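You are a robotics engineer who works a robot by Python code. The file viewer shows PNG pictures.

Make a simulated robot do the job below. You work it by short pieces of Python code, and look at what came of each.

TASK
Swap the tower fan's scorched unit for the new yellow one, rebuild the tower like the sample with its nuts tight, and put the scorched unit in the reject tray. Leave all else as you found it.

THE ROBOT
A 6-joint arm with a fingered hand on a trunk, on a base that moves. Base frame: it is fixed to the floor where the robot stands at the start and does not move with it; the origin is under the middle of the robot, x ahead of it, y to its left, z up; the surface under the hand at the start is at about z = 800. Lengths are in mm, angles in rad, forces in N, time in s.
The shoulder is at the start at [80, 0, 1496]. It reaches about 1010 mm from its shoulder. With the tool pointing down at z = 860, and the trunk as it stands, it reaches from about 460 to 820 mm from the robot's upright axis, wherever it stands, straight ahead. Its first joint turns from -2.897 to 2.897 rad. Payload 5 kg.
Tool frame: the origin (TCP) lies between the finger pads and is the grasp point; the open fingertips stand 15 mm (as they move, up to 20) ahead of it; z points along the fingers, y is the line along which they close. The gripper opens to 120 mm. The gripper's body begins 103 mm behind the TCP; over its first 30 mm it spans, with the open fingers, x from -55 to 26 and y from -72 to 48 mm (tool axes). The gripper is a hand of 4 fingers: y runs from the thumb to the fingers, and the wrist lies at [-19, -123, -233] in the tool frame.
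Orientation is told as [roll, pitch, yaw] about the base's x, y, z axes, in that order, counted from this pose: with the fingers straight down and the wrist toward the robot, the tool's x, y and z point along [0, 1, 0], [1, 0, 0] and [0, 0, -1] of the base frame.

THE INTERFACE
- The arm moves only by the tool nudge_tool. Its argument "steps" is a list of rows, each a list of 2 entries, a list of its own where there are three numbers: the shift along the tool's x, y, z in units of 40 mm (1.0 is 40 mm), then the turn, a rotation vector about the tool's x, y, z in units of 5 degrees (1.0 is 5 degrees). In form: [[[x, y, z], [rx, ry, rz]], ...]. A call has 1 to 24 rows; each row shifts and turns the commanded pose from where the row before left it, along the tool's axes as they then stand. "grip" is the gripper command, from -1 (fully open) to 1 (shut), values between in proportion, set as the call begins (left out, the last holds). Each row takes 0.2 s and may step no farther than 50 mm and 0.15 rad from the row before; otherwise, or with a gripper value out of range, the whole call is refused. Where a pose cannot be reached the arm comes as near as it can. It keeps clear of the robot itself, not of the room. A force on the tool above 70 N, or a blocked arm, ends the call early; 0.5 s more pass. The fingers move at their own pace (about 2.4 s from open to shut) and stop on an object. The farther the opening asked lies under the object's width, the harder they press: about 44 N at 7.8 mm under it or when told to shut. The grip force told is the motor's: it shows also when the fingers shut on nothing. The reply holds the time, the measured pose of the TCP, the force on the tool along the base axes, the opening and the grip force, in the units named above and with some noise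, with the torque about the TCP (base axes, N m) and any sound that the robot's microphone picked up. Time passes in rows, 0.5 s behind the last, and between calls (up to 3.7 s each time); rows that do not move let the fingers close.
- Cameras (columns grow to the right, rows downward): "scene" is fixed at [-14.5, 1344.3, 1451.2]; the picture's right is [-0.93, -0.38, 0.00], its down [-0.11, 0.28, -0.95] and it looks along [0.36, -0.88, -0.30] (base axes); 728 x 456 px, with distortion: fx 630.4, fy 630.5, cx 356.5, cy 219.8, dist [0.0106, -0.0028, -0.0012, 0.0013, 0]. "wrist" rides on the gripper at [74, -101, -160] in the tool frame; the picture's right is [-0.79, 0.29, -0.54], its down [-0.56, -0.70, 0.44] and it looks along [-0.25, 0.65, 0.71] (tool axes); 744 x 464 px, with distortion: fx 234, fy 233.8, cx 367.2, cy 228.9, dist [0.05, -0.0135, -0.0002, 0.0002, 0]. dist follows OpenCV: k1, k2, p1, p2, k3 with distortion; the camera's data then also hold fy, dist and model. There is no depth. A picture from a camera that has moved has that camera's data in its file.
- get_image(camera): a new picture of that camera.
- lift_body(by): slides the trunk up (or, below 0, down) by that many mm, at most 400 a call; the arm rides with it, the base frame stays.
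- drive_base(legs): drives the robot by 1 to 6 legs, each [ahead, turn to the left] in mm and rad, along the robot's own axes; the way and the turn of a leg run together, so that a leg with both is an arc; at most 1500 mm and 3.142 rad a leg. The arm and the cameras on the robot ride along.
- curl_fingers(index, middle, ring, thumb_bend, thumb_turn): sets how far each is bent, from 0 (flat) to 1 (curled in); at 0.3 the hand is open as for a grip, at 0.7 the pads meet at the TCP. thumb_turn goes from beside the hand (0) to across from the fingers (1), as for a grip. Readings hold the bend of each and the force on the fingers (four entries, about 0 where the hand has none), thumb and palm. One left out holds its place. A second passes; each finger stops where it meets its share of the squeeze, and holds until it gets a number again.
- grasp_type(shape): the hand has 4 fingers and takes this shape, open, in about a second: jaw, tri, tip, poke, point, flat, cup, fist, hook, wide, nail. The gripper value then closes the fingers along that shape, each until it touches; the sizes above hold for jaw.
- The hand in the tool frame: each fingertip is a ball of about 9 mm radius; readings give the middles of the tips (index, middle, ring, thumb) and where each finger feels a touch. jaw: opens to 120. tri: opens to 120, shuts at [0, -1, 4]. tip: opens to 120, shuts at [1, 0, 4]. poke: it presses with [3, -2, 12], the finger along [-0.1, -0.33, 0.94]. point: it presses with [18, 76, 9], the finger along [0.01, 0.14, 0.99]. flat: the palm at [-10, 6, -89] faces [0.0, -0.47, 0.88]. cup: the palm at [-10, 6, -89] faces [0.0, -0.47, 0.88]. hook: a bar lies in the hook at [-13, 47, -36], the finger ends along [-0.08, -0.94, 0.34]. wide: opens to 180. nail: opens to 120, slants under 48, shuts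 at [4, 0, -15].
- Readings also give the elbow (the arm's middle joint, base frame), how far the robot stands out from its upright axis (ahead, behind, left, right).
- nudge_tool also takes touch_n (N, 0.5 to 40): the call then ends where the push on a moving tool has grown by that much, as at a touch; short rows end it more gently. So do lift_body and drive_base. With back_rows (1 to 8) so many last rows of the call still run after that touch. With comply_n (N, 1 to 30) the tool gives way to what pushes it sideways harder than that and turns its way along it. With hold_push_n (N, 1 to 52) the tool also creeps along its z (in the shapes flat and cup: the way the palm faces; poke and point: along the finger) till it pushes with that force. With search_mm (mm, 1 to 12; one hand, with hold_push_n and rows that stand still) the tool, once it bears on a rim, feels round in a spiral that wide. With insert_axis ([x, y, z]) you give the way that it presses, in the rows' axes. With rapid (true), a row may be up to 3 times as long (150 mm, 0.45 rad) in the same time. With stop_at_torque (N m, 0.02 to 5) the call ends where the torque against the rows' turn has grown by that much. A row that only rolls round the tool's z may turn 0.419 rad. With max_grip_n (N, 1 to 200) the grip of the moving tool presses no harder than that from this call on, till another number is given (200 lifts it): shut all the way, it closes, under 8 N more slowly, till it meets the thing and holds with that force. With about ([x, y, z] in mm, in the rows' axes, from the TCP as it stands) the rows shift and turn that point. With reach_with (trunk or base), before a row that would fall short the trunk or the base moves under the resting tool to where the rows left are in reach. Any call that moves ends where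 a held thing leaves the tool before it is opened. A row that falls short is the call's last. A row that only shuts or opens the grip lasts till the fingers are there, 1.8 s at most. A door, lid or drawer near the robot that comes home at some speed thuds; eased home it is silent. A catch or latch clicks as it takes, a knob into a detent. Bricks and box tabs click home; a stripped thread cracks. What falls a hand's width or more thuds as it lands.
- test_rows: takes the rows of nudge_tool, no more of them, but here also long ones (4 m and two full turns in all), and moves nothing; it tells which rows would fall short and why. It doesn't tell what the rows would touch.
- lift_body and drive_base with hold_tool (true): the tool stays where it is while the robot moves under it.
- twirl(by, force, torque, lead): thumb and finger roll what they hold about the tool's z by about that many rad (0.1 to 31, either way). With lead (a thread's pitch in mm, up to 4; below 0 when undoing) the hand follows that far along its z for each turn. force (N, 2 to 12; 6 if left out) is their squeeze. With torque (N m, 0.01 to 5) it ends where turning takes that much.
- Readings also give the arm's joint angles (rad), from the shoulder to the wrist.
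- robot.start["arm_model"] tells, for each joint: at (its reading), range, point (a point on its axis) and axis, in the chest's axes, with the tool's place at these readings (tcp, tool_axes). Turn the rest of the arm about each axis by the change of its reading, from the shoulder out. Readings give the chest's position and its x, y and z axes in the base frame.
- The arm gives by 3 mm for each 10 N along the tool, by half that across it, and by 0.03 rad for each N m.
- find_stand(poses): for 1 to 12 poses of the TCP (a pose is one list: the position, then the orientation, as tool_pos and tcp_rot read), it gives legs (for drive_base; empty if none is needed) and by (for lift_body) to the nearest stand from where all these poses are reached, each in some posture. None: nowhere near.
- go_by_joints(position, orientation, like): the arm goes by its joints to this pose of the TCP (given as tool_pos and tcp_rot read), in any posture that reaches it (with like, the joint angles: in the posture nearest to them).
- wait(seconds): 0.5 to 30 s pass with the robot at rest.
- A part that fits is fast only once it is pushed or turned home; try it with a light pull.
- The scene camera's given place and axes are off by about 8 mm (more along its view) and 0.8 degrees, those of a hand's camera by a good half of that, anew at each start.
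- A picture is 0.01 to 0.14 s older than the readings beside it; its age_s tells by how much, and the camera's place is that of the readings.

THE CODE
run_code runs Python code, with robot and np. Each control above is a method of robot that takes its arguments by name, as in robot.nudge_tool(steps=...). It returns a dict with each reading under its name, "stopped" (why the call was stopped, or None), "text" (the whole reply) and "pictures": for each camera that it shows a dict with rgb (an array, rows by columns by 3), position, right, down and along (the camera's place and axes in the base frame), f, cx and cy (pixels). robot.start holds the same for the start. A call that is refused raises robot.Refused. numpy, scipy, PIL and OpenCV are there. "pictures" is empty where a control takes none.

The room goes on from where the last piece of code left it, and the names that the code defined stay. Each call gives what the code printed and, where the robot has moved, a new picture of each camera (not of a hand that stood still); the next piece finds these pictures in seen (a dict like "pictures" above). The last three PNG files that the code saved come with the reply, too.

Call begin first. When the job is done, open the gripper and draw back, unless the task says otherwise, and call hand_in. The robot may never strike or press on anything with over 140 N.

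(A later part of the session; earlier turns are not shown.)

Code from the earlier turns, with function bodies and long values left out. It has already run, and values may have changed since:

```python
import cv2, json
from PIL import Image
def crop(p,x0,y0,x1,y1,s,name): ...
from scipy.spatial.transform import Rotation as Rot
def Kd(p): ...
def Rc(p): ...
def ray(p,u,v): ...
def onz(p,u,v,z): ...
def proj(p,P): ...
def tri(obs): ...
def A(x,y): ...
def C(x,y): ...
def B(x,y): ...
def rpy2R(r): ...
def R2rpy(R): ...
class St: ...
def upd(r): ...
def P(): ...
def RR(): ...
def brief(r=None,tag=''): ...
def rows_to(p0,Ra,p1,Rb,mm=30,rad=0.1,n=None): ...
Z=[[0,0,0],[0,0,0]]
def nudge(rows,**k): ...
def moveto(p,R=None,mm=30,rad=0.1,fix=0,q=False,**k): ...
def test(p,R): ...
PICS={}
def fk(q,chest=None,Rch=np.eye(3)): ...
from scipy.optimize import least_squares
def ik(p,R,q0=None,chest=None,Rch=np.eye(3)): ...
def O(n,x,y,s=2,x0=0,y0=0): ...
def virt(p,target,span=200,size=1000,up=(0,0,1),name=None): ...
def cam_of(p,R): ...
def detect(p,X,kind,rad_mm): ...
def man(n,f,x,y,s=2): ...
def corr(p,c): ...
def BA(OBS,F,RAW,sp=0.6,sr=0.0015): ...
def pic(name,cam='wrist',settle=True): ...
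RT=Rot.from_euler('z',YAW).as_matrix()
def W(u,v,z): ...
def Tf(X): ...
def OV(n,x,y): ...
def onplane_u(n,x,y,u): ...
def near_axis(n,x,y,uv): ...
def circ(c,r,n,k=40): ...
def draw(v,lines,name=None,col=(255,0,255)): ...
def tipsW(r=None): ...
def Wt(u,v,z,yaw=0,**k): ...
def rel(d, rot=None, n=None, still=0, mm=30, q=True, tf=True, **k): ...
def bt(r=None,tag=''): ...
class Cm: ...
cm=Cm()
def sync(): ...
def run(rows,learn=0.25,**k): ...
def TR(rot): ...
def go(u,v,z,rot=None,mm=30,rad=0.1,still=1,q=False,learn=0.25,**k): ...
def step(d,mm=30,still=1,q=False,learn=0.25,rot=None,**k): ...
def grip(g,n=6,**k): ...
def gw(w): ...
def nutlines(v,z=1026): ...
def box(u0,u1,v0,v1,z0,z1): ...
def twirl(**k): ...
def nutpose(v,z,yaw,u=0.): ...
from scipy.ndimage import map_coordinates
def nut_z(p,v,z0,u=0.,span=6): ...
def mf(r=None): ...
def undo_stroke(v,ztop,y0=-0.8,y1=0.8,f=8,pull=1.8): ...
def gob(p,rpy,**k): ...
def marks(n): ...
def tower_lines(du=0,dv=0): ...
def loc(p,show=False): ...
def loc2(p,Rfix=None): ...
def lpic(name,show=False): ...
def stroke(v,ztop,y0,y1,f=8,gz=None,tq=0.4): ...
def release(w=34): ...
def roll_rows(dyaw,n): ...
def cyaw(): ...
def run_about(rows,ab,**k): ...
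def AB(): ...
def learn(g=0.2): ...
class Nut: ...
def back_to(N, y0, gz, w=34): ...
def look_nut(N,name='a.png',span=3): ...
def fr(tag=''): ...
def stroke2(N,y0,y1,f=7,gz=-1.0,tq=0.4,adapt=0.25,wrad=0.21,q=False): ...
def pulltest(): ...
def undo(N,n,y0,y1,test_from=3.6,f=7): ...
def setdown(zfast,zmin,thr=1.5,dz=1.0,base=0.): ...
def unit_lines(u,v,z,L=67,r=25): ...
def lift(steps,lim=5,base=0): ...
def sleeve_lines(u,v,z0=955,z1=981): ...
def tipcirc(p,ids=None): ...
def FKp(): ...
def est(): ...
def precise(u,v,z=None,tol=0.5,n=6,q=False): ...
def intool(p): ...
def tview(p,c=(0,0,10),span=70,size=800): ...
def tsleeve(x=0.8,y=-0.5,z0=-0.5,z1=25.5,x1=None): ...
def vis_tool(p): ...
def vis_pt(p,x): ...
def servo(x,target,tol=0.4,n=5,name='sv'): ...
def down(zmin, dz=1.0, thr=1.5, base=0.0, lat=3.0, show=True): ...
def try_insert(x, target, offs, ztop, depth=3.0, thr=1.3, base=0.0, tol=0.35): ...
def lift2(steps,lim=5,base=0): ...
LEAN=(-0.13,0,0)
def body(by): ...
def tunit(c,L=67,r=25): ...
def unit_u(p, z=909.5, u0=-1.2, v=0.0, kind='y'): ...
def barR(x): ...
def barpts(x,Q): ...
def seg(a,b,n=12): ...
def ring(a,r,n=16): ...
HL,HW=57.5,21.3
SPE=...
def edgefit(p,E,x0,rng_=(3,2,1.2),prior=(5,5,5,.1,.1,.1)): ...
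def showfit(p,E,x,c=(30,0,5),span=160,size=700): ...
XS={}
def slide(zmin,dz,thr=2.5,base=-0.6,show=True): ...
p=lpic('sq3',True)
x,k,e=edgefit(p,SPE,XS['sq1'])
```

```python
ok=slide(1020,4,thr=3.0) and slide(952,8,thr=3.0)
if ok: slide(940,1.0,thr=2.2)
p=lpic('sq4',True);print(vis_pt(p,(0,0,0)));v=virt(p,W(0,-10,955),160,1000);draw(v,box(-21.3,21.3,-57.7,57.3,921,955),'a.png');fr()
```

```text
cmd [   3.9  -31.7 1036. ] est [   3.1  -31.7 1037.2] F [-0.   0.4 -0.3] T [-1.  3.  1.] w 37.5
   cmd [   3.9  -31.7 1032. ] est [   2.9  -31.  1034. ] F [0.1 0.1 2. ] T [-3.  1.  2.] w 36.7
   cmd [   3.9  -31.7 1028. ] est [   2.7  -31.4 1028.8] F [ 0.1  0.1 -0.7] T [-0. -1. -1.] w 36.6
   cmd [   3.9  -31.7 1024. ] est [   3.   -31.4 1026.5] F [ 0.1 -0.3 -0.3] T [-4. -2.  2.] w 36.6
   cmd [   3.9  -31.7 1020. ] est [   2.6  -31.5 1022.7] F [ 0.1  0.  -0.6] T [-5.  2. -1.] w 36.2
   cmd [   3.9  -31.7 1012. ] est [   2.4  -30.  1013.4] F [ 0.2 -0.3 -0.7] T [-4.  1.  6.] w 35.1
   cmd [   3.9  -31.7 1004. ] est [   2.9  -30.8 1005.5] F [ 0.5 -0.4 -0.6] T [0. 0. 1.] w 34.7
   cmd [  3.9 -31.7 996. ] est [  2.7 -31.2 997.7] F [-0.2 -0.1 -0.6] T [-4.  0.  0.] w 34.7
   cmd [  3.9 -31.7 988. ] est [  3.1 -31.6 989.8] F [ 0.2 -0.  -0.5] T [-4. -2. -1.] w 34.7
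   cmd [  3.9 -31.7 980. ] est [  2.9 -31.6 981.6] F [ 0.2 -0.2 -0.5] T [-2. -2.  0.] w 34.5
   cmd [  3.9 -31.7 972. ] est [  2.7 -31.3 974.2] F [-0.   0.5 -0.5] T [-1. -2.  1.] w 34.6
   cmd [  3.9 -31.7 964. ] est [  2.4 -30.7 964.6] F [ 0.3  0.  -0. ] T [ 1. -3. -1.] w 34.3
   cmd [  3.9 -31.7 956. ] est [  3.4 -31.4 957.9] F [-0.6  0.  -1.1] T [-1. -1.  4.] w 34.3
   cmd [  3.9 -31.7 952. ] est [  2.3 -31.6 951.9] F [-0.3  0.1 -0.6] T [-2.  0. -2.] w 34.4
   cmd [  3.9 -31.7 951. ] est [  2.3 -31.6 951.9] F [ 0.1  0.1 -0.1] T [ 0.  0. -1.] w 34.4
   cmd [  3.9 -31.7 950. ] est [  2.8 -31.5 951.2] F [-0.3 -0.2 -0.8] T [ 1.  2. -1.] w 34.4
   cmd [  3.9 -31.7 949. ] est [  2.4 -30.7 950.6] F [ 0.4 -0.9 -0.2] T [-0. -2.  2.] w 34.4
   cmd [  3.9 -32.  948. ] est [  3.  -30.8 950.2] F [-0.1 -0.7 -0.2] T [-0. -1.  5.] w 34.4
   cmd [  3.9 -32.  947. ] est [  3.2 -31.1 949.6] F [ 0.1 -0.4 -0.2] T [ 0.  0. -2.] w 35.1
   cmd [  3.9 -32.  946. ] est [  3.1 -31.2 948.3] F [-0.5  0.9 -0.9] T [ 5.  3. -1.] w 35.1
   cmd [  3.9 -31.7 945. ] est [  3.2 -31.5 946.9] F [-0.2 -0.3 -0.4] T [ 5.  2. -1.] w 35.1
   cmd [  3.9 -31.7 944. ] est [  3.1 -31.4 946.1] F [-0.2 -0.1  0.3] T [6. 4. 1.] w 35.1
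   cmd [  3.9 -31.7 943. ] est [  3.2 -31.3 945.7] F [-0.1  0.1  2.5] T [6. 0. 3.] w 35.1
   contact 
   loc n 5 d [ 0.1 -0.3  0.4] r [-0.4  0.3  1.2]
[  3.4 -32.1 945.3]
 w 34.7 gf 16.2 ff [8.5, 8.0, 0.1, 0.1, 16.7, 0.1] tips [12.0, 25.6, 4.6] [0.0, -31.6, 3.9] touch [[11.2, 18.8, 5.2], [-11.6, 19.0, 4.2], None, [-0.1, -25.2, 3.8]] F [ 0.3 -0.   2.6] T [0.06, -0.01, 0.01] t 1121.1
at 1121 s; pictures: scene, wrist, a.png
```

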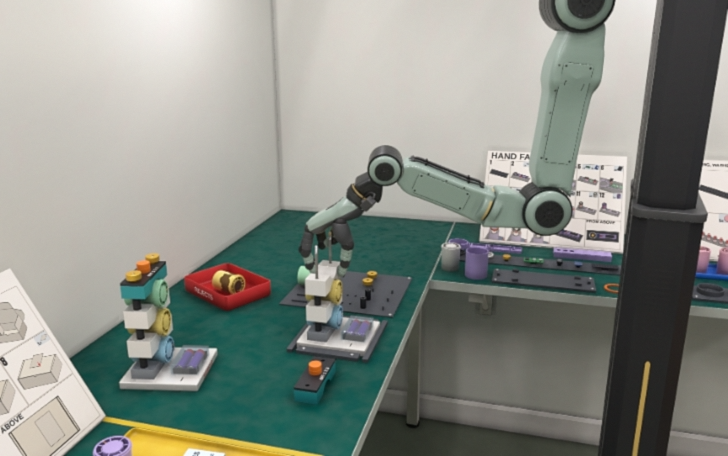

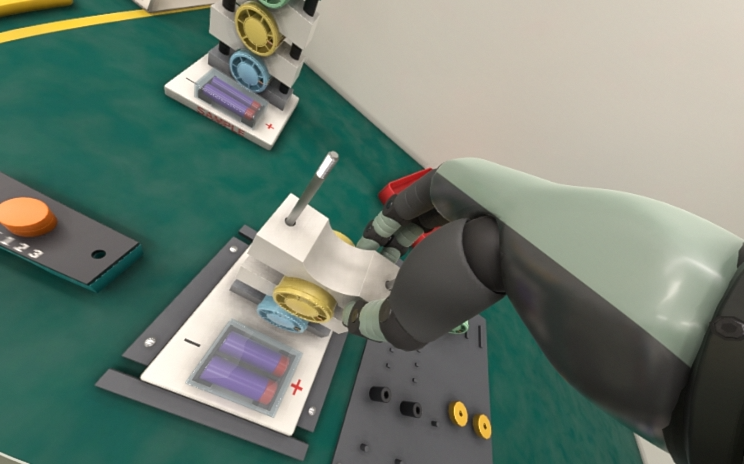

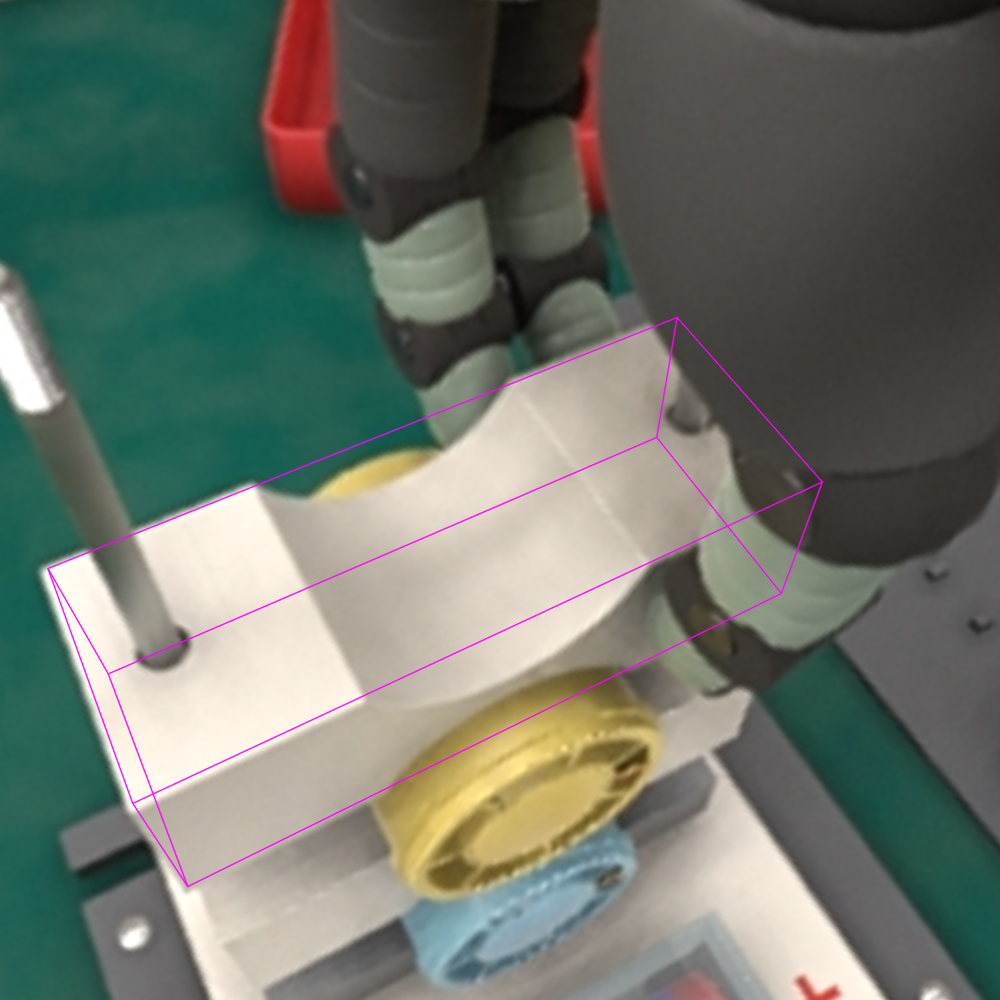

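```python
step([0,0,1.0],learn=0,q=True)
run([Z]*5,grip=gw(62),learn=0);fr()
go(2.5,-32,985,(0,0,0),mm=6,touch_n=4,learn=0.3)
go(2.5,-32,1068,(0,0,0),mm=12,learn=0.2,q=True)
go(-44,-155,1068,(0,0,0),learn=0.1,q=True)
r=upd(robot.grasp_type(shape='tip'));run([Z]*6,grip=gw(28),learn=0.1)
def pick_sleeve(u,v):
    go(u+1,v-0.5,860,(0,0,0),mm=25,learn=0.1,q=True)
    go(u+1,v-0.5,845,(0,0,0),mm=5,learn=0.25,q=True)
    go(u+1,v-0.5,829.5,(0,0,0),mm=4,touch_n=3,learn=0.2)
    p=servo((0.7,-1.0,0),(u,v),tol=0.5)
    r=run([Z]*6,grip=1,max_grip_n=6,learn=0);fr()
    p=lpic('pk1');print(vis_pt(p,(0,0,0)))
    return lift([3,5,10],lim=3)
ok=pick_sleeve(-44.8,-154.6)
go(-44,-155,1066,(0,0,0),mm=25,learn=0.1,q=True)
go(1.5,-46,1066,(0,0,0),mm=20,learn=0.1,q=True)
go(1.5,-46,1060,(0,0,0),mm=3,learn=0.25);fr()
p=lpic('pk2',True)
ims=[draw(tview(PICS[n],size=700),tsleeve(0.7,-1.0)) for n in('pk1','pk2')]
Image.fromarray(np.hstack(ims)).save('b.png')
```

```text
w 61.5 gf 0.1 ff [0.0, 0.1, 0.0, 0.0, 0.0, 0.0] tips [12.0, 39.3, 5.1] [-0.8, -41.0, 2.7] touch None F [-0.  -0.1  1. ] T [0.01, 0.05, 0.01] t 1123.8
 uvz 2.4 -29.9 986.4 rot 0.001 0.001 0.003 F -0.7 -0.0 -0.6 T -0.01 0.02 -0.02 w 61.5 gf 0.1 
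 uvz -44.1 -153.4 830.5 rot 0.001 0.003 0.004 F -0.2 0.5 1.0 T 0.02 0.02 0.02 w 28.8 gf 0.1 
  servo [ -45.9 -154.2  830. ] err [ 1.1 -0.4] est [ -44.8 -154.4  831. ]
  servo [ -44.5 -154.9  829.6] err [-0.3  0.3] est [ -44.1 -155.1  830.4]
 w 10.8 gf 6.2 ff [5.8, 0.0, 0.0, 0.1, 4.9, 0.1] tips [2.4, 12.4, 5.1] [0.3, -15.9, 3.2] touch [[2.0, 5.7, 5.2], None, None, [0.5, -7.4, 3.6]] F [0.5 0.1 0.1] T [0.01, -0.04, -0.02] t 1142.1
[ -43.3 -155.6  829.6]
z 832.7 [ -43.1 -152.6  833.9] F [1.1 0.1 0. ] T [ 1. -1.  0.] w 10.8 
z 837.7 [ -43.4 -153.8  838.9] F [ 0.7 -0.  -0.1] T [-2. -1.  4.] w 10.8 
z 847.7 [ -43.8 -154.4  849.6] F [-0.5 -0.2 -0.4] T [-1.  2.  3.] w 10.8 
 uvz 2.0 -44.6 1059.8 rot 0.001 0.003 0.004 F 0.7 -0.4 0.3 T -0.01 -0.02 0.01 w 10.8 gf 5.8 
 w 10.8 gf 5.8 ff [5.0, 0.0, 0.1, 0.0, 5.0, 0.0] tips [2.4, 12.4, 5.1] [0.3, -15.9, 3.2] touch [[1.9, 5.8, 5.6], None, None, [0.5, -7.6, 2.5]] F [ 0.7 -0.4  0.3] T [-0.01, -0.02, 0.01] t 1151.4
   loc n 6 d [-0.1 -0.3  0.7] r [-0.3  0.2  0.5]
at 1152 s; pictures: scene, wrist, b.png
```

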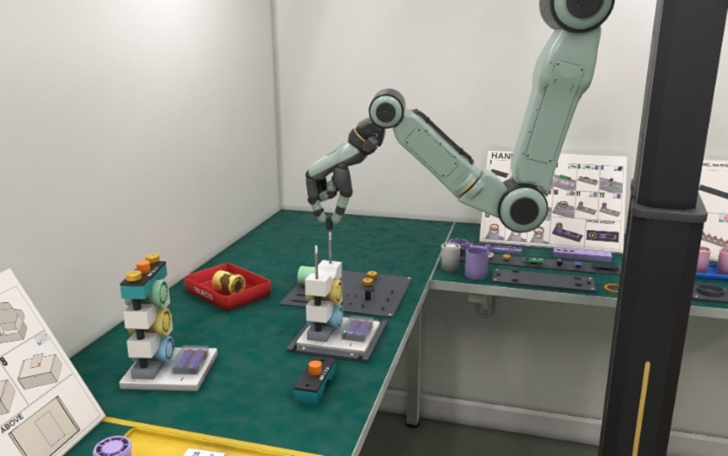

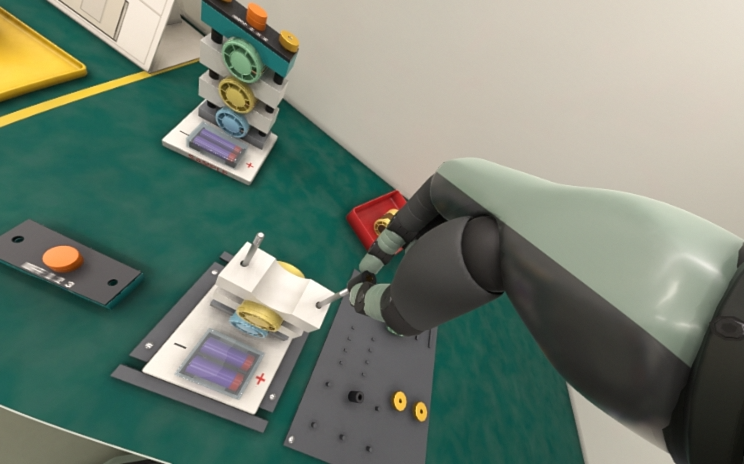

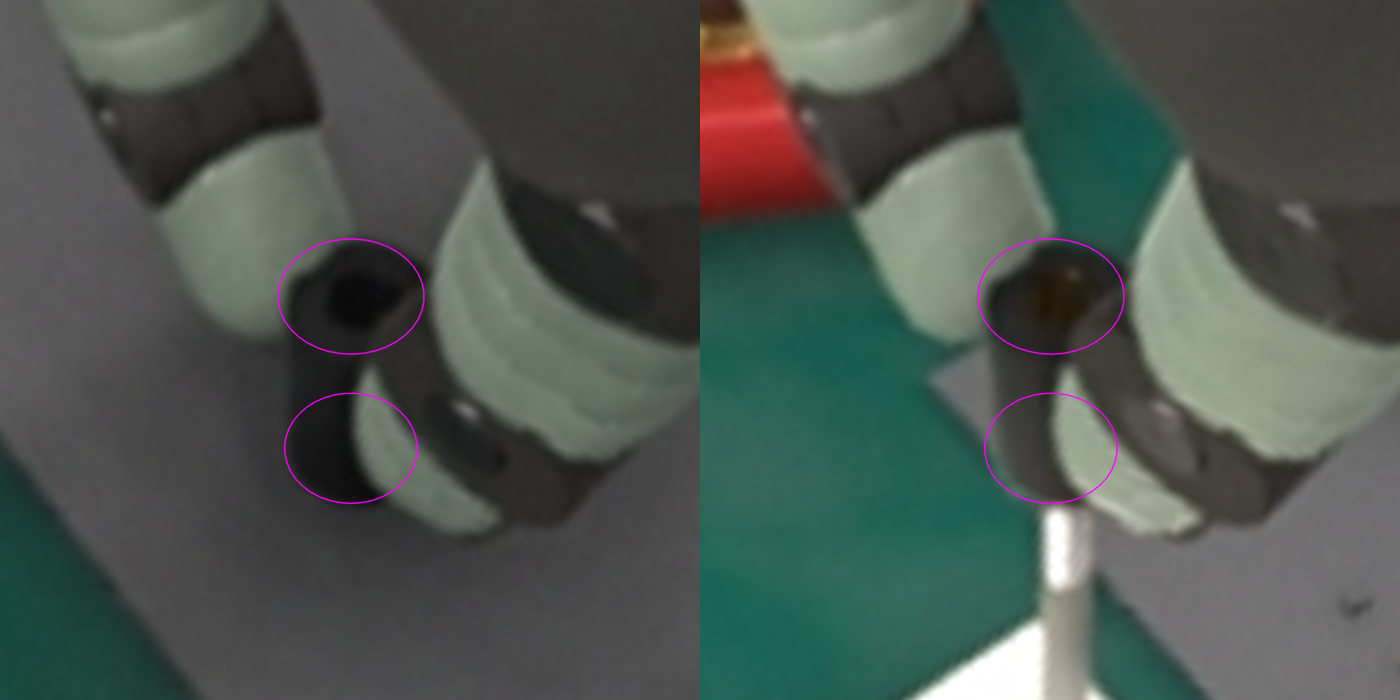

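```python
p=lpic('s1',True)
print(vis_pt(p,(0.2,-2.1,25.7)), est(), Tf(cm.p))
v=virt(p,W(0,-45.8,1032),80,800)
draw(v,sleeve_lines(0,-45.8,955,981),'a.png')
```

```text
loc n 6 d [-0.1 -0.3  0.7] r [-0.3  0.2  1. ]
[   0.4  -45.  1034.7] [   2.1  -44.3 1061.1] [   1.6  -45.7 1059.9]
at 1152 s; pictures: scene, wrist, a.png
```

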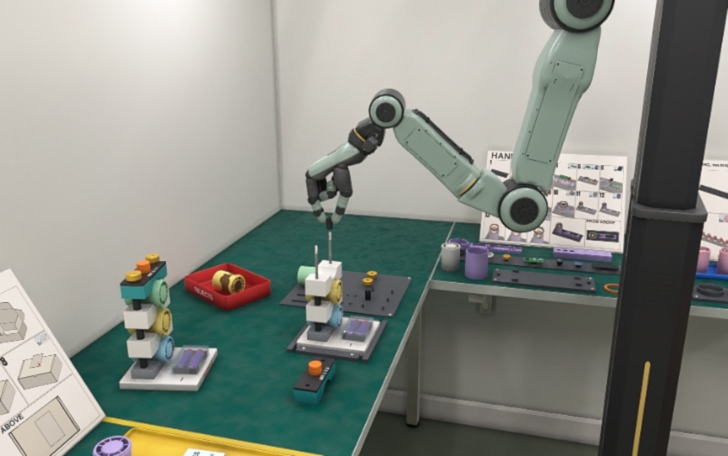

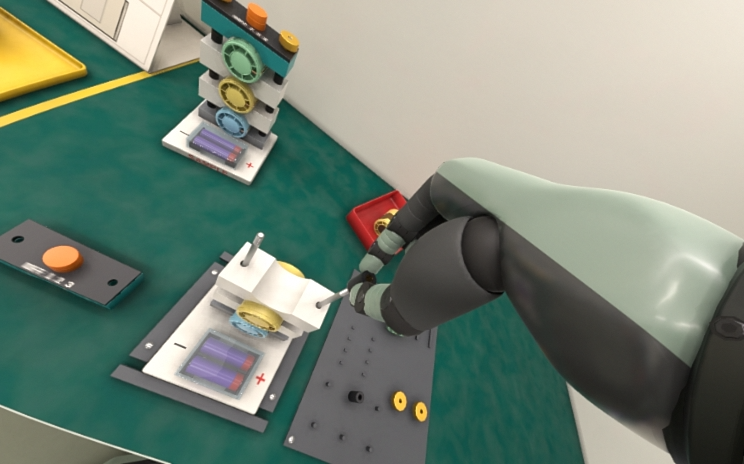

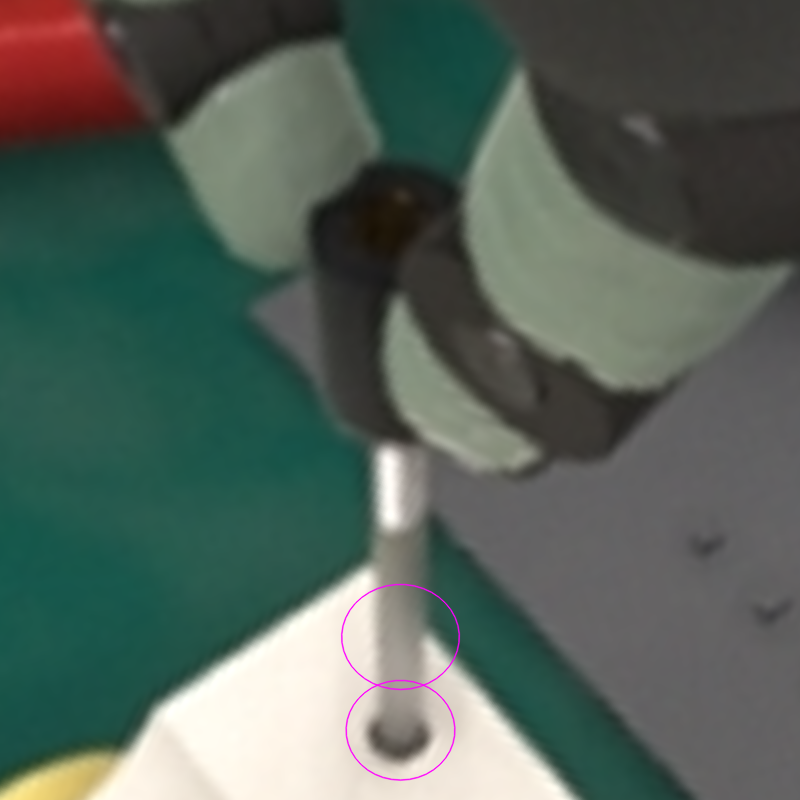

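```python
SL=(0.2,-2.1,25.7)
r=run([Z]*3,learn=0);b=mf()[2];print('base',mf())
ok=try_insert(SL,(0.3,-45.9),[np.array([0,0.])],1028.0,depth=3.5,thr=1.3,base=b)
print(ok);fr()
p=lpic('s2');virt(p,W(0,-45.8,1032),80,800,name='a.png')
```

```text
base [-0.1  0.   0.2]
try [0. 0.] at [   0.   -45.8 1023.2] F [-0.3 -0.  -0. ] 
True
 w 10.1 gf 6.0 ff [5.1, 0.0, 0.0, 0.1, 5.0, 0.0] tips [2.4, 12.4, 5.1] [1.1, -15.9, 2.2] touch [[1.6, 6.3, 4.7], None, None, [1.3, -8.0, 3.3]] F [-0.  -0.3  0.2] T [0.01, 0.02, 0.02] t 1163.8
at 1164 s; pictures: scene, wrist, a.png
```

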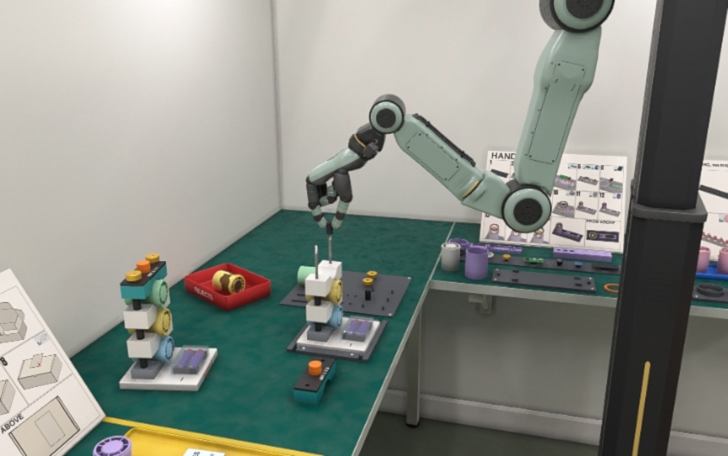

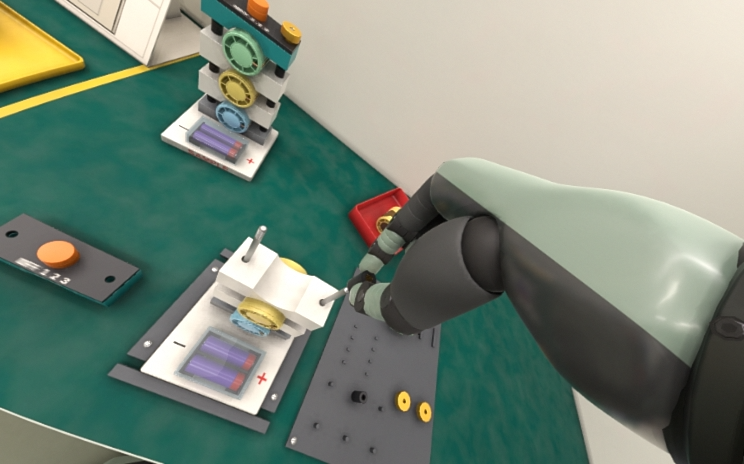

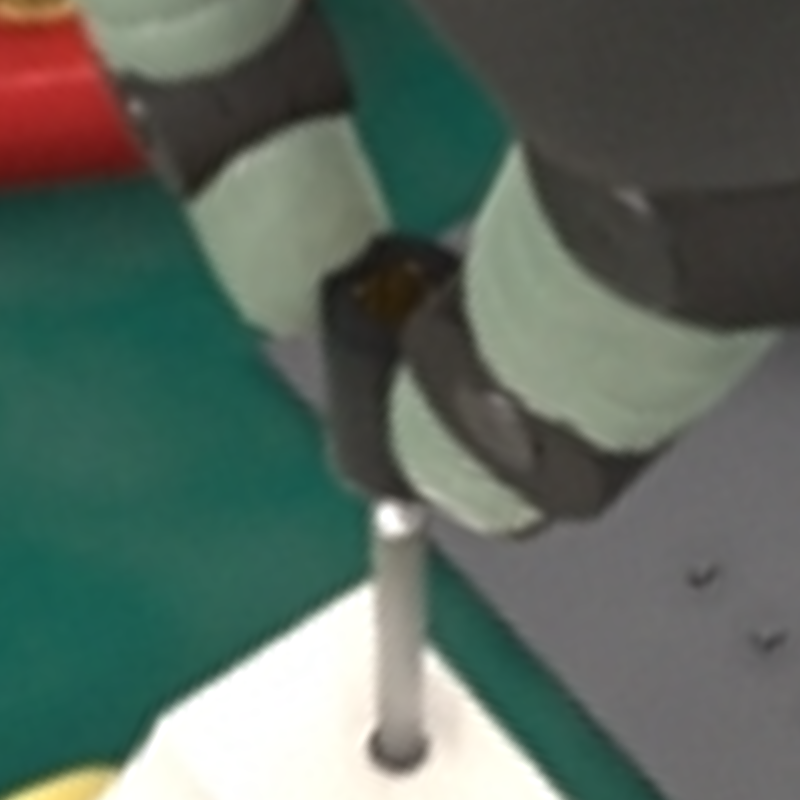

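```python
ok=slide(1030,2.5,thr=1.5,base=0.1)
if ok: ok=slide(988,6,thr=2,base=0.1)
fr()
p=lpic('s3');virt(p,W(0,-45.8,985),110,800,name='a.png')
```

```text
cmd [   2.1  -46.4 1045.6] est [   0.7  -46.9 1047.2] F [-0.1  0.1  0.3] T [-2.  4.  0.] w 10.1
   cmd [   2.1  -46.4 1043.1] est [   1.6  -47.1 1045.9] F [-0.1  0.1 -0. ] T [ 1.  1. -2.] w 10.1
   cmd [   2.1  -46.4 1040.6] est [   0.9  -46.4 1042.8] F [-0.1  0.3 -0.3] T [ 3. -2.  1.] w 10.1
   cmd [   2.1  -46.4 1038.1] est [   1.5  -46.2 1040.2] F [-0.2 -0.1  0.2] T [ 7. -5. -1.] w 10.1
   cmd [   2.1  -46.4 1035.6] est [   1.6  -46.6 1038.3] F [-0.2  0.8 -0.3] T [2. 2. 0.] w 10.1
   cmd [   2.1  -46.4 1033.1] est [   0.8  -46.3 1035.8] F [ 0.7  0.4 -0.3] T [-4. -1. -1.] w 10.3
   cmd [   2.1  -46.4 1030.6] est [   1.2  -44.8 1033.8] F [0.1 0.1 0. ] T [0. 2. 1.] w 10.3
   cmd [   2.1  -46.4 1030. ] est [   1.3  -44.6 1032.1] F [-0.4  0.4 -0.3] T [-1. -1. -4.] w 10.3
   cmd [   2.1  -46.4 1024. ] est [   0.9  -46.2 1026.1] F [0.1 0.2 0.3] T [ 0.  3. -3.] w 10.3
   cmd [   2.1  -46.4 1018. ] est [   1.5  -46.4 1021.5] F [ 0.1  0.1 -0.2] T [-4. -2. -3.] w 10.3
   cmd [   2.1  -46.4 1012. ] est [   0.8  -46.  1015. ] F [ 0.5 -0.  -0.1] T [-1.  1.  1.] w 10.3
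   cmd [   2.1  -46.4 1006. ] est [   0.9  -46.2 1009.8] F [ 0.6  0.4 -0.1] T [ 3. -2. -4.] w 10.4
   cmd [   2.1  -46.4 1000. ] est [   0.4  -46.3 1003. ] F [1.4 0.5 0.2] T [ 5. -1. -1.] w 10.5
   cmd [  2.6 -46.4 994. ] est [  1.4 -46.5 996.1] F [-0.2 -0.1 -0.2] T [-4.  1.  0.] w 10.5
   cmd [  2.6 -46.4 988. ] est [  1.5 -46.8 990.5] F [-0.1  1.6  0.3] T [ 2. -3.  2.] w 10.5
 w 10.5 gf 5.9 ff [5.0, 0.0, 0.0, 0.1, 5.2, 0.1] tips [1.4, 13.4, 4.4] [1.0, -15.8, 3.1] touch [[2.0, 6.2, 5.2], None, None, [0.2, -7.8, 2.8]] F [-0.1  1.6  0.3] T [0.02, -0.03, 0.02] t 1180.2
at 1181 s; pictures: scene, wrist, a.png
```

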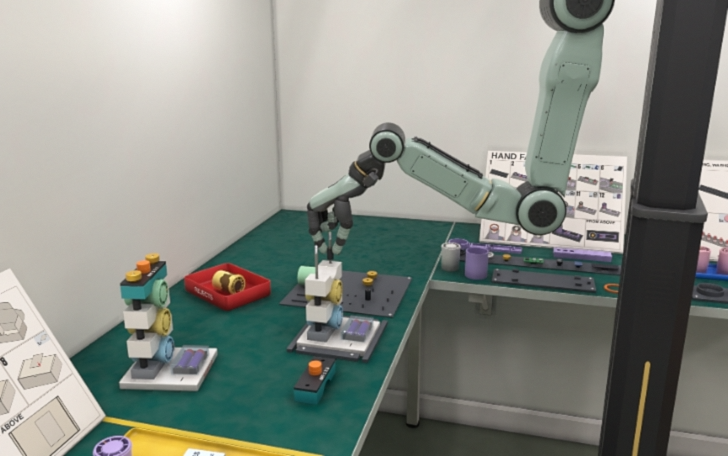

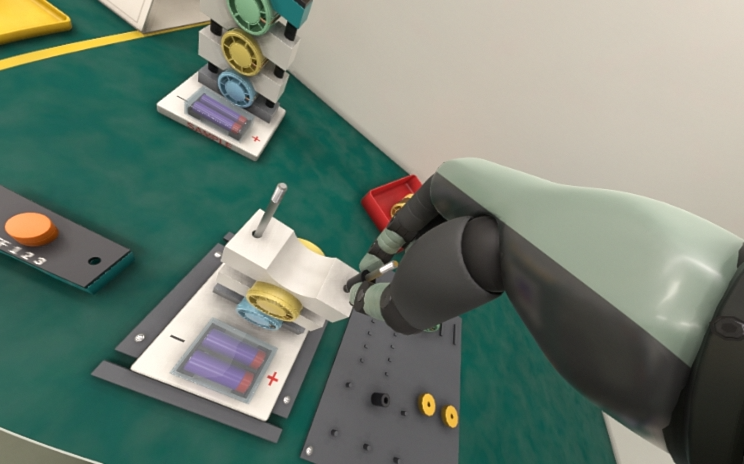

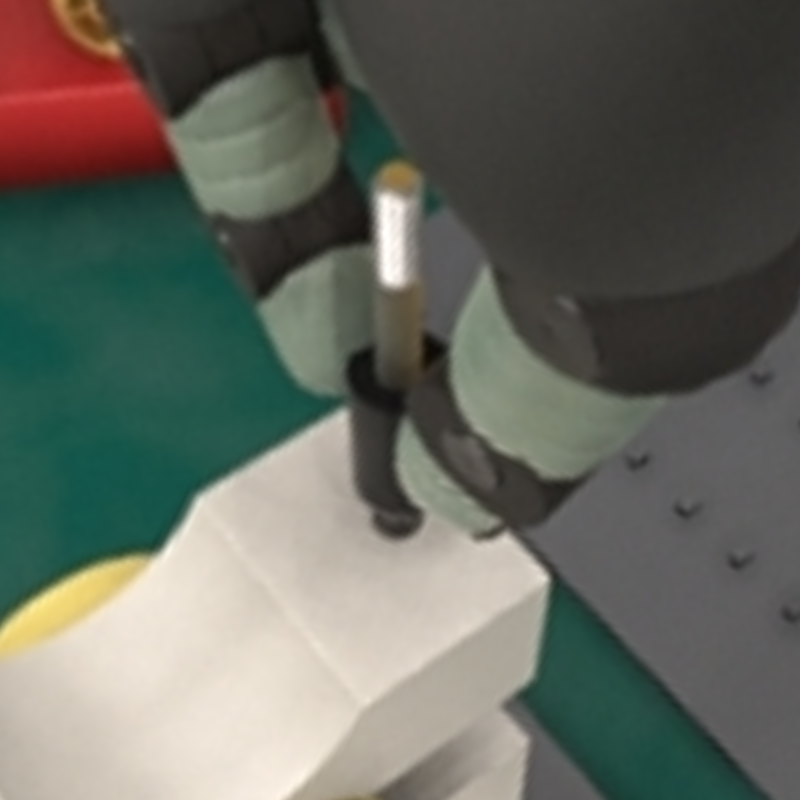

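```python
ok=slide(976,1.5,thr=1.2,base=0.1)
print(est())
if not ok and est()[2]<984:
    r=run([Z]*4,grip=gw(28),learn=0);fr()
    ok=lift([5,10,20,25,27],lim=2)
p=lpic('s4');v=virt(p,W(0,-45.8,985),110,800);draw(v,sleeve_lines(0,-45.8),'a.png')
```

```text
cmd [  2.6 -45.8 986.5] est [  2.2 -46.3 989.8] F [-0.5  1.   0. ] T [ 1. -0.  4.] w 10.5
   cmd [  2.6 -45.5 985. ] est [  1.5 -47.  987.4] F [-0.8  0.4  0.6] T [ 2. -1.  5.] w 10.5
   cmd [  2.6 -45.5 983.5] est [  1.5 -47.  987.5] F [ 0.2 -0.  -0.2] T [0. 2. 0.] w 10.5
   cmd [  2.6 -45.5 982. ] est [  1.9 -47.1 985.3] F [-0.2  0.1 -0.3] T [0. 1. 1.] w 10.5
   cmd [  2.6 -45.5 980.5] est [  1.4 -44.9 983. ] F [-0.1 -0.1 -0. ] T [2. 1. 0.] w 10.5
   cmd [  2.6 -45.5 979. ] est [  1.2 -46.3 982.3] F [0.  0.3 0.3] T [-1.  2. -1.] w 10.5
   cmd [  2.6 -45.5 977.5] est [  1.  -45.8 981.5] F [ 0.1 -1.2  1.1] T [2. 4. 5.] w 10.5
   cmd [  2.6 -45.9 976. ] est [  1.4 -45.9 980.6] F [-0.2 -0.4  3.9] T [5. 2. 2.] w 10.6
   contact 
[  1.4 -45.9 980.6]
 w 28.2 gf 0.0 ff [0.0, 0.1, 0.1, 0.0, 0.0, 0.0] tips [1.0, 23.3, 5.1] [-0.3, -23.7, 1.9] touch None F [-0.1  0.2  0.6] T [0.03, 0.0, 0.02] t 1188.7
z 981.0 [  1.9 -45.7 982.6] F [-0.1 -0.2 -0.1] T [-2.  0. -1.] w 28.2 
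z 991.0 [  2.1 -46.6 992.2] F [-0.4 -0.1  0.1] T [ 2.  2. -1.] w 28.2 
z 1011.0 [   1.9  -45.4 1013.4] F [ 0.  -0.1 -0.3] T [-1.  0. -3.] w 28.2 
z 1036.0 [   1.2  -46.8 1037.9] F [ 0.  -0.4  0.3] T [0. 1. 1.] w 28.2 
z 1063.0 [   2.   -47.7 1065.5] F [-0.1 -0.1  0.1] T [ 1.  1. -3.] w 28.2
at 1200 s; pictures: scene, wrist, a.png
```

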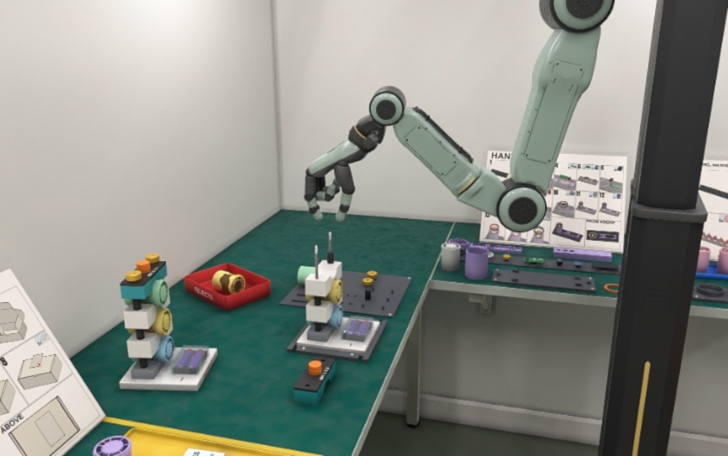

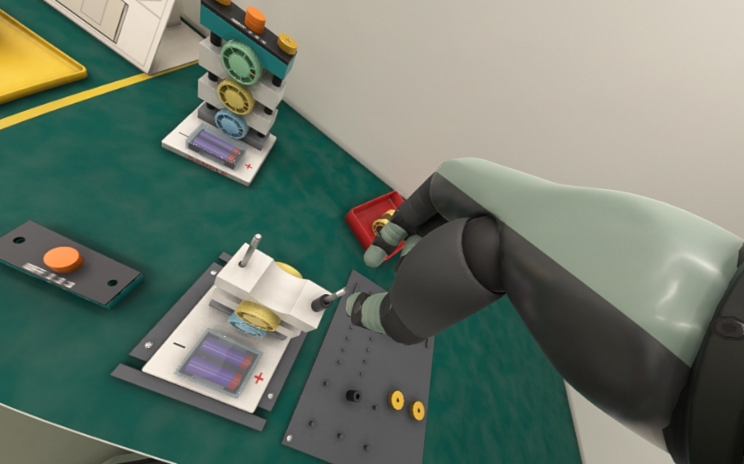

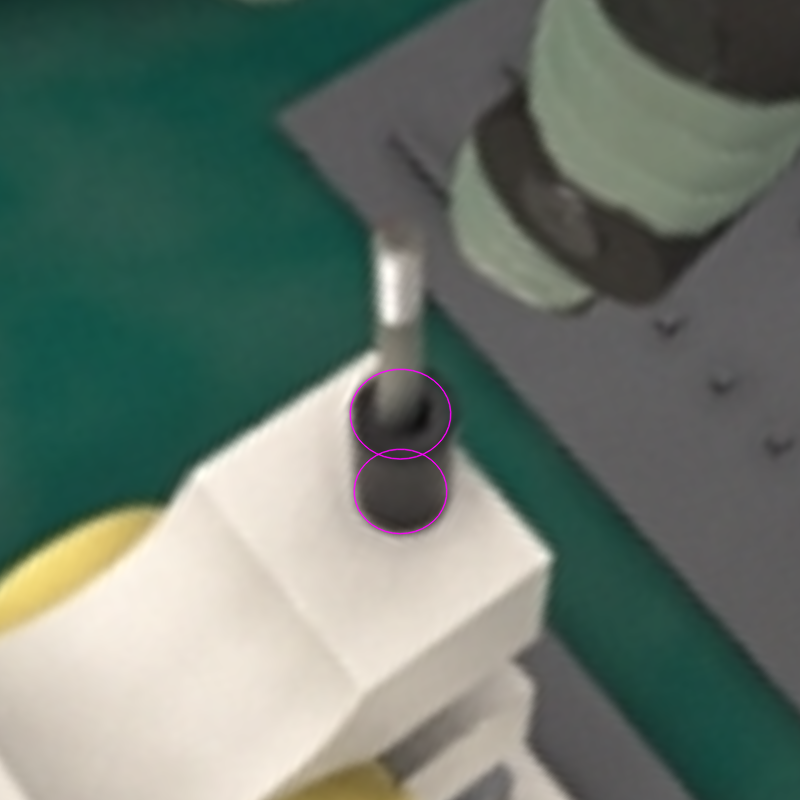

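```python
go(-44,-205,1066,(0,0,0),mm=30,learn=0.1)
go(-44,-205,900,(0,0,0),mm=30,learn=0.2)
ok=pick_sleeve(-44.7,-204.6)
fr()
p=lpic('s5');v=tview(p);draw(v,tsleeve(0.7,-1.0),'a.png')
```

```text
cmd mismatch [-0.8  1.   4. ]
 uvz -44.8 -204.0 1070.0 rot -0.001 0.001 -0.006 F -0.8 -0.5 0.3 T 0.02 0.01 -0.01 w 28.2 gf 0.1 
 uvz -45.5 -206.7 901.4 rot -0.001 0.003 -0.006 F -0.6 0.1 0.3 T 0.01 -0.00 -0.01 w 28.2 gf 0.1 
 uvz -44.5 -205.1 832.4 rot 0.001 0.003 0.004 F 0.6 1.1 -0.1 T -0.01 -0.01 -0.03 w 28.2 gf 0.1 
  servo [ -45.3 -205.2  831.4] err [0.6 0.6] est [ -45.2 -205.7  832.3]
  servo [ -45.7 -204.3  831.3] err [ 1.  -0.3] est [ -45.2 -204.   831.8]
  servo [ -44.7 -203.9  831.4] err [ 0.  -0.7] est [ -43.8 -204.4  832.2]
  servo [ -44.3 -205.   830.9] err [-0.4  0.4] est [ -44.  -205.4  831.9]
  servo [ -44.5 -205.   831.2] err [-0.2  0.4] est [ -44.  -205.4  831.9]
 w 7.9 gf 5.8 ff [6.1, 0.0, 0.0, 0.0, 5.3, 0.0] tips [1.0, 12.1, 6.2] [-0.1, -16.0, 2.3] touch [[0.7, 5.4, 6.6], None, None, [0.5, -8.0, 3.8]] F [ 0.5 -0.1  0.1] T [0.03, -0.01, 0.03] t 1213.3
[ -43.3 -205.6  831.1]
z 833.1 [ -44.1 -206.5  834.6] F [ 2.4  0.1 -0.1] T [ 0. -5.  0.] w 7.9 
z 838.1 [ -43.3 -206.6  839.4] F [ 0.8  0.1 -0.4] T [-3. -1. -1.] w 7.9 
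z 848.1 [ -43.9 -205.4  848.3] F [ 0.2 -0.3  0.1] T [ 1. -2. -3.] w 7.9 
 w 7.9 gf 6.3 ff [5.6, 0.1, 0.0, 0.1, 5.6, 0.0] tips [1.0, 12.1, 6.2] [-0.1, -16.0, 2.3] touch [[1.3, 6.3, 4.8], None, None, [1.5, -7.9, 3.5]] F [ 0.2 -0.3  0.1] T [0.01, -0.02, -0.03] t 1217.5
at 1218 s; pictures: scene, wrist, a.png
```

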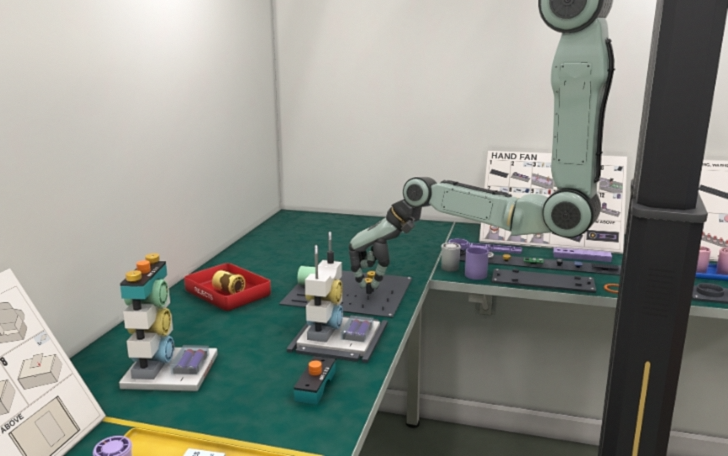

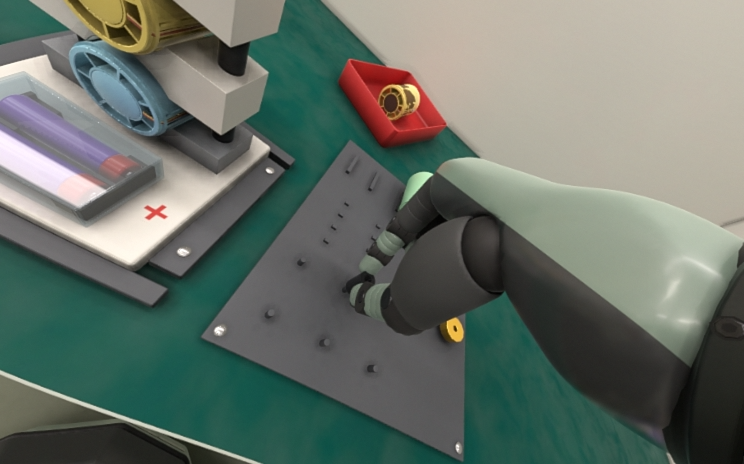

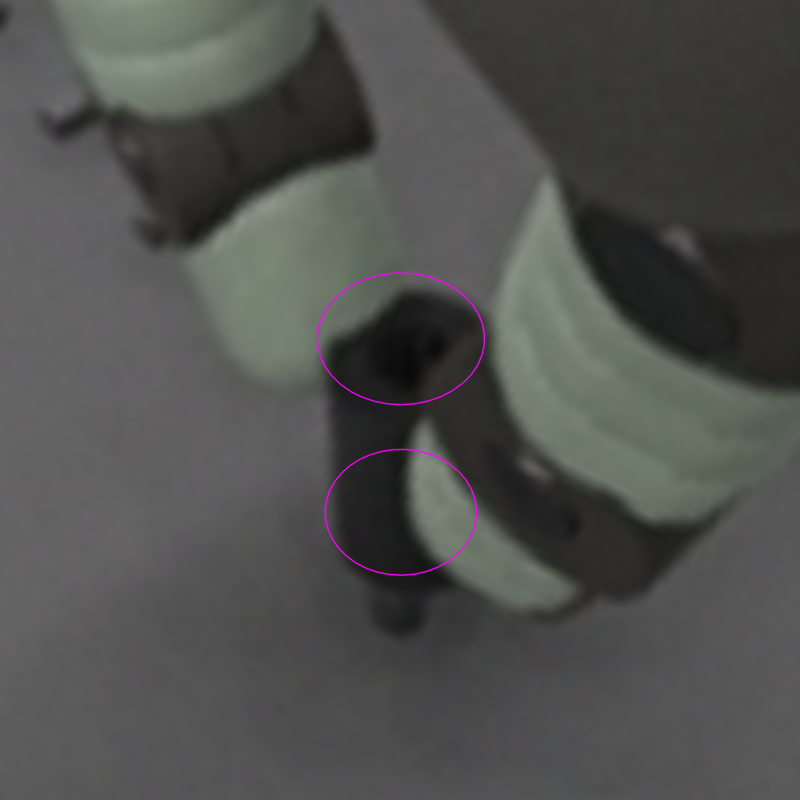

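```python
go(-44,-205,1070,(0,0,0),mm=20,learn=0.1);fr()
go(1.5,46,1070,(0,0,0),mm=20,learn=0.2);fr()
go(1.5,46,1063,(0,0,0),mm=4,learn=0.3)
p=lpic('s6',True);v=tview(p);draw(v,tsleeve(0.2,-2.1,1.2,27.2),'a.png')
print(vis_pt(p,(0.2,-2.1,27.2)))
v=virt(p,W(0,46.3,1032),80,800);draw(v,sleeve_lines(0,46.3,955,981),'b.png')
```

```text
cmd mismatch [-2.8 -2.8  0.4]
 uvz -46.8 -207.8 1070.4 rot 0.001 0.003 0.004 F 0.2 0.2 -0.6 T -0.01 -0.01 0.01 w 7.9 gf 6.4 
 w 7.9 gf 6.4 ff [5.5, 0.1, 0.0, 0.0, 5.5, 0.1] tips [1.0, 12.1, 6.2] [-0.1, -16.0, 2.3] touch [[1.5, 5.4, 4.6], None, None, [1.3, -8.2, 2.8]] F [ 0.2  0.2 -0.6] T [-0.01, -0.01, 0.01] t 1220.8
 uvz 0.6 45.7 1072.5 rot 0.000 0.005 0.004 F -0.3 -0.1 1.1 T 0.03 0.01 0.02 w 9.3 gf 5.8 
 w 9.3 gf 5.8 ff [5.5, 0.0, 0.0, 0.0, 5.5, 0.0] tips [0.9, 11.1, 4.5] [0.6, -17.1, 2.8] touch [[1.9, 5.3, 5.6], None, None, [1.1, -8.8, 2.5]] F [-0.3 -0.1  1.1] T [0.03, 0.01, 0.02] t 1223.9
 uvz -0.1 45.5 1065.3 rot 0.001 0.005 0.004 F 0.5 -0.4 0.0 T 0.02 -0.01 0.00 w 9.3 gf 6.0 
   loc n 5 d [ 1.1 -1.1 -0.2] r [-0.4 -0.2  0.7]
[  -1.8   45.3 1037.6]
at 1225 s; pictures: scene, wrist, a.png, b.png
```

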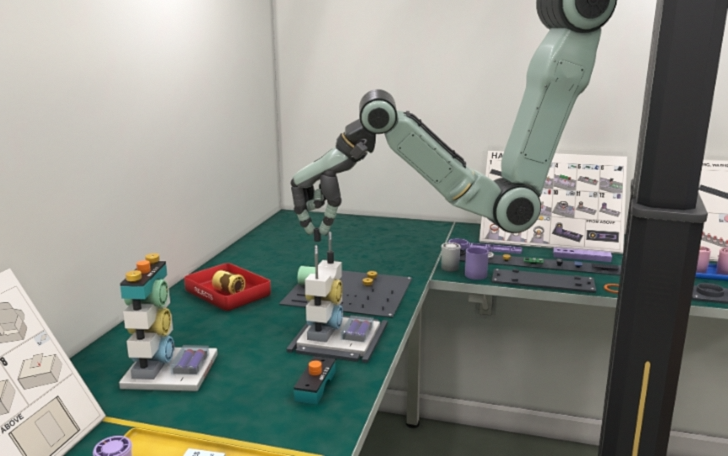

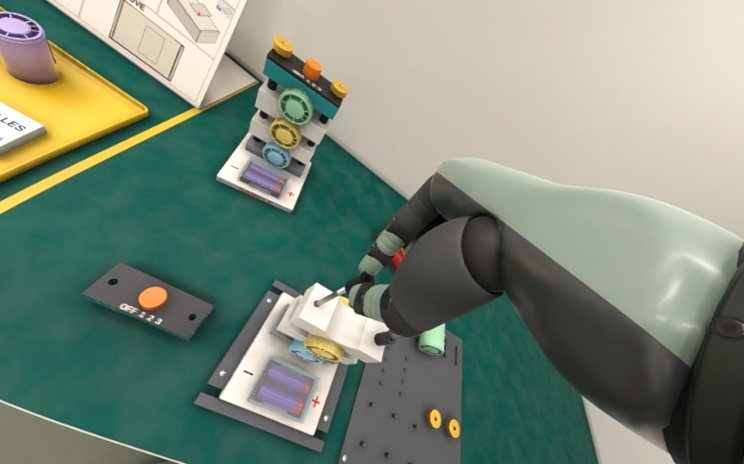

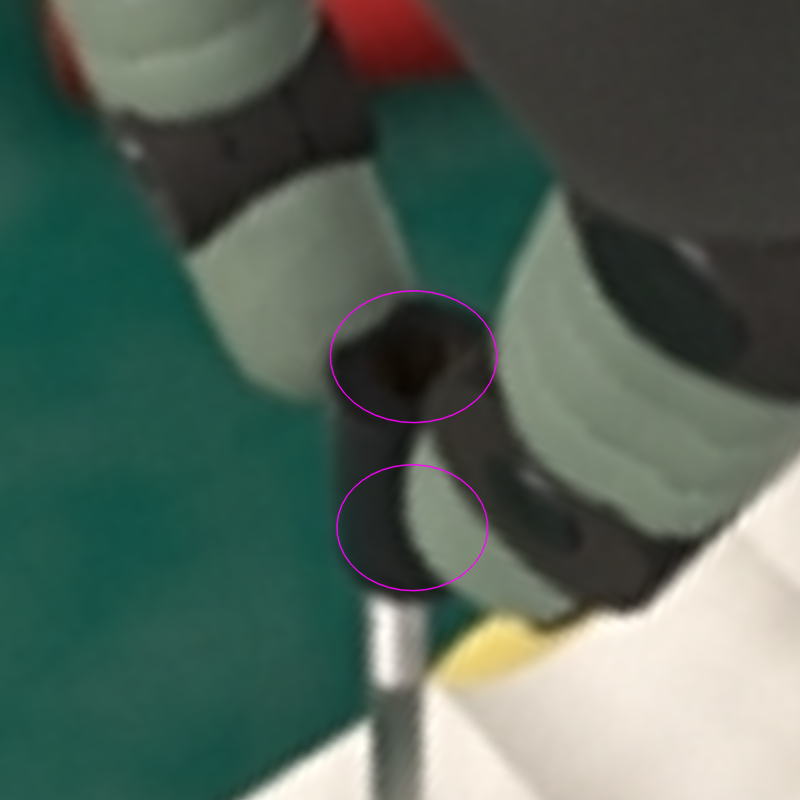

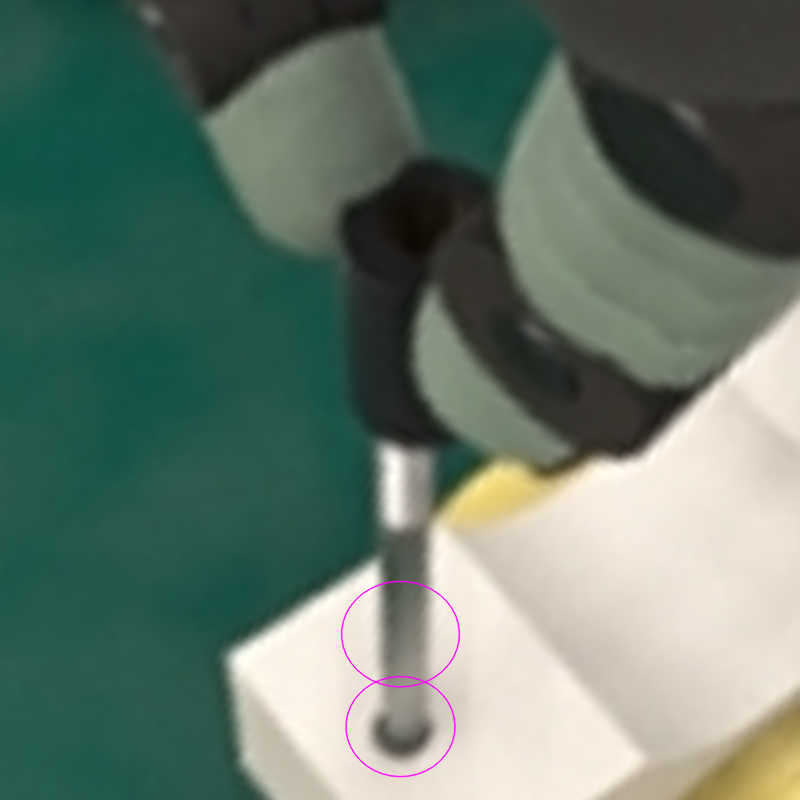

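```python
SL=(0.2,-2.1,28.0)
r=run([Z]*3,learn=0);b=mf()[2];print('base',mf())
ok=try_insert(SL,(0.0,45.9),[np.array([0,0.])],1028.0,depth=3.5,thr=1.2,base=0.1)
print(ok);fr()
p=lpic('s7');virt(p,W(0,46.3,1032),80,800,name='a.png');draw(tview(p),tsleeve(0.2,-2.1,2,28),'b.png')
```

```text
base [-0.5 -0.4 -0.3]
try [0. 0.] at [   0.6   46.5 1022.5] F [-0.2 -0.5 -0.4] 
True
 w 9.2 gf 6.4 ff [5.8, 0.0, 0.0, 0.1, 5.8, 0.0] tips [0.9, 11.1, 4.5] [-0.6, -17.3, 3.5] touch [[1.6, 5.2, 5.2], None, None, [0.8, -9.0, 3.0]] F [-0.3  0.   0.1] T [-0.02, 0.0, -0.01] t 1232.6
at 1233 s; pictures: scene, wrist, a.png, b.png
```

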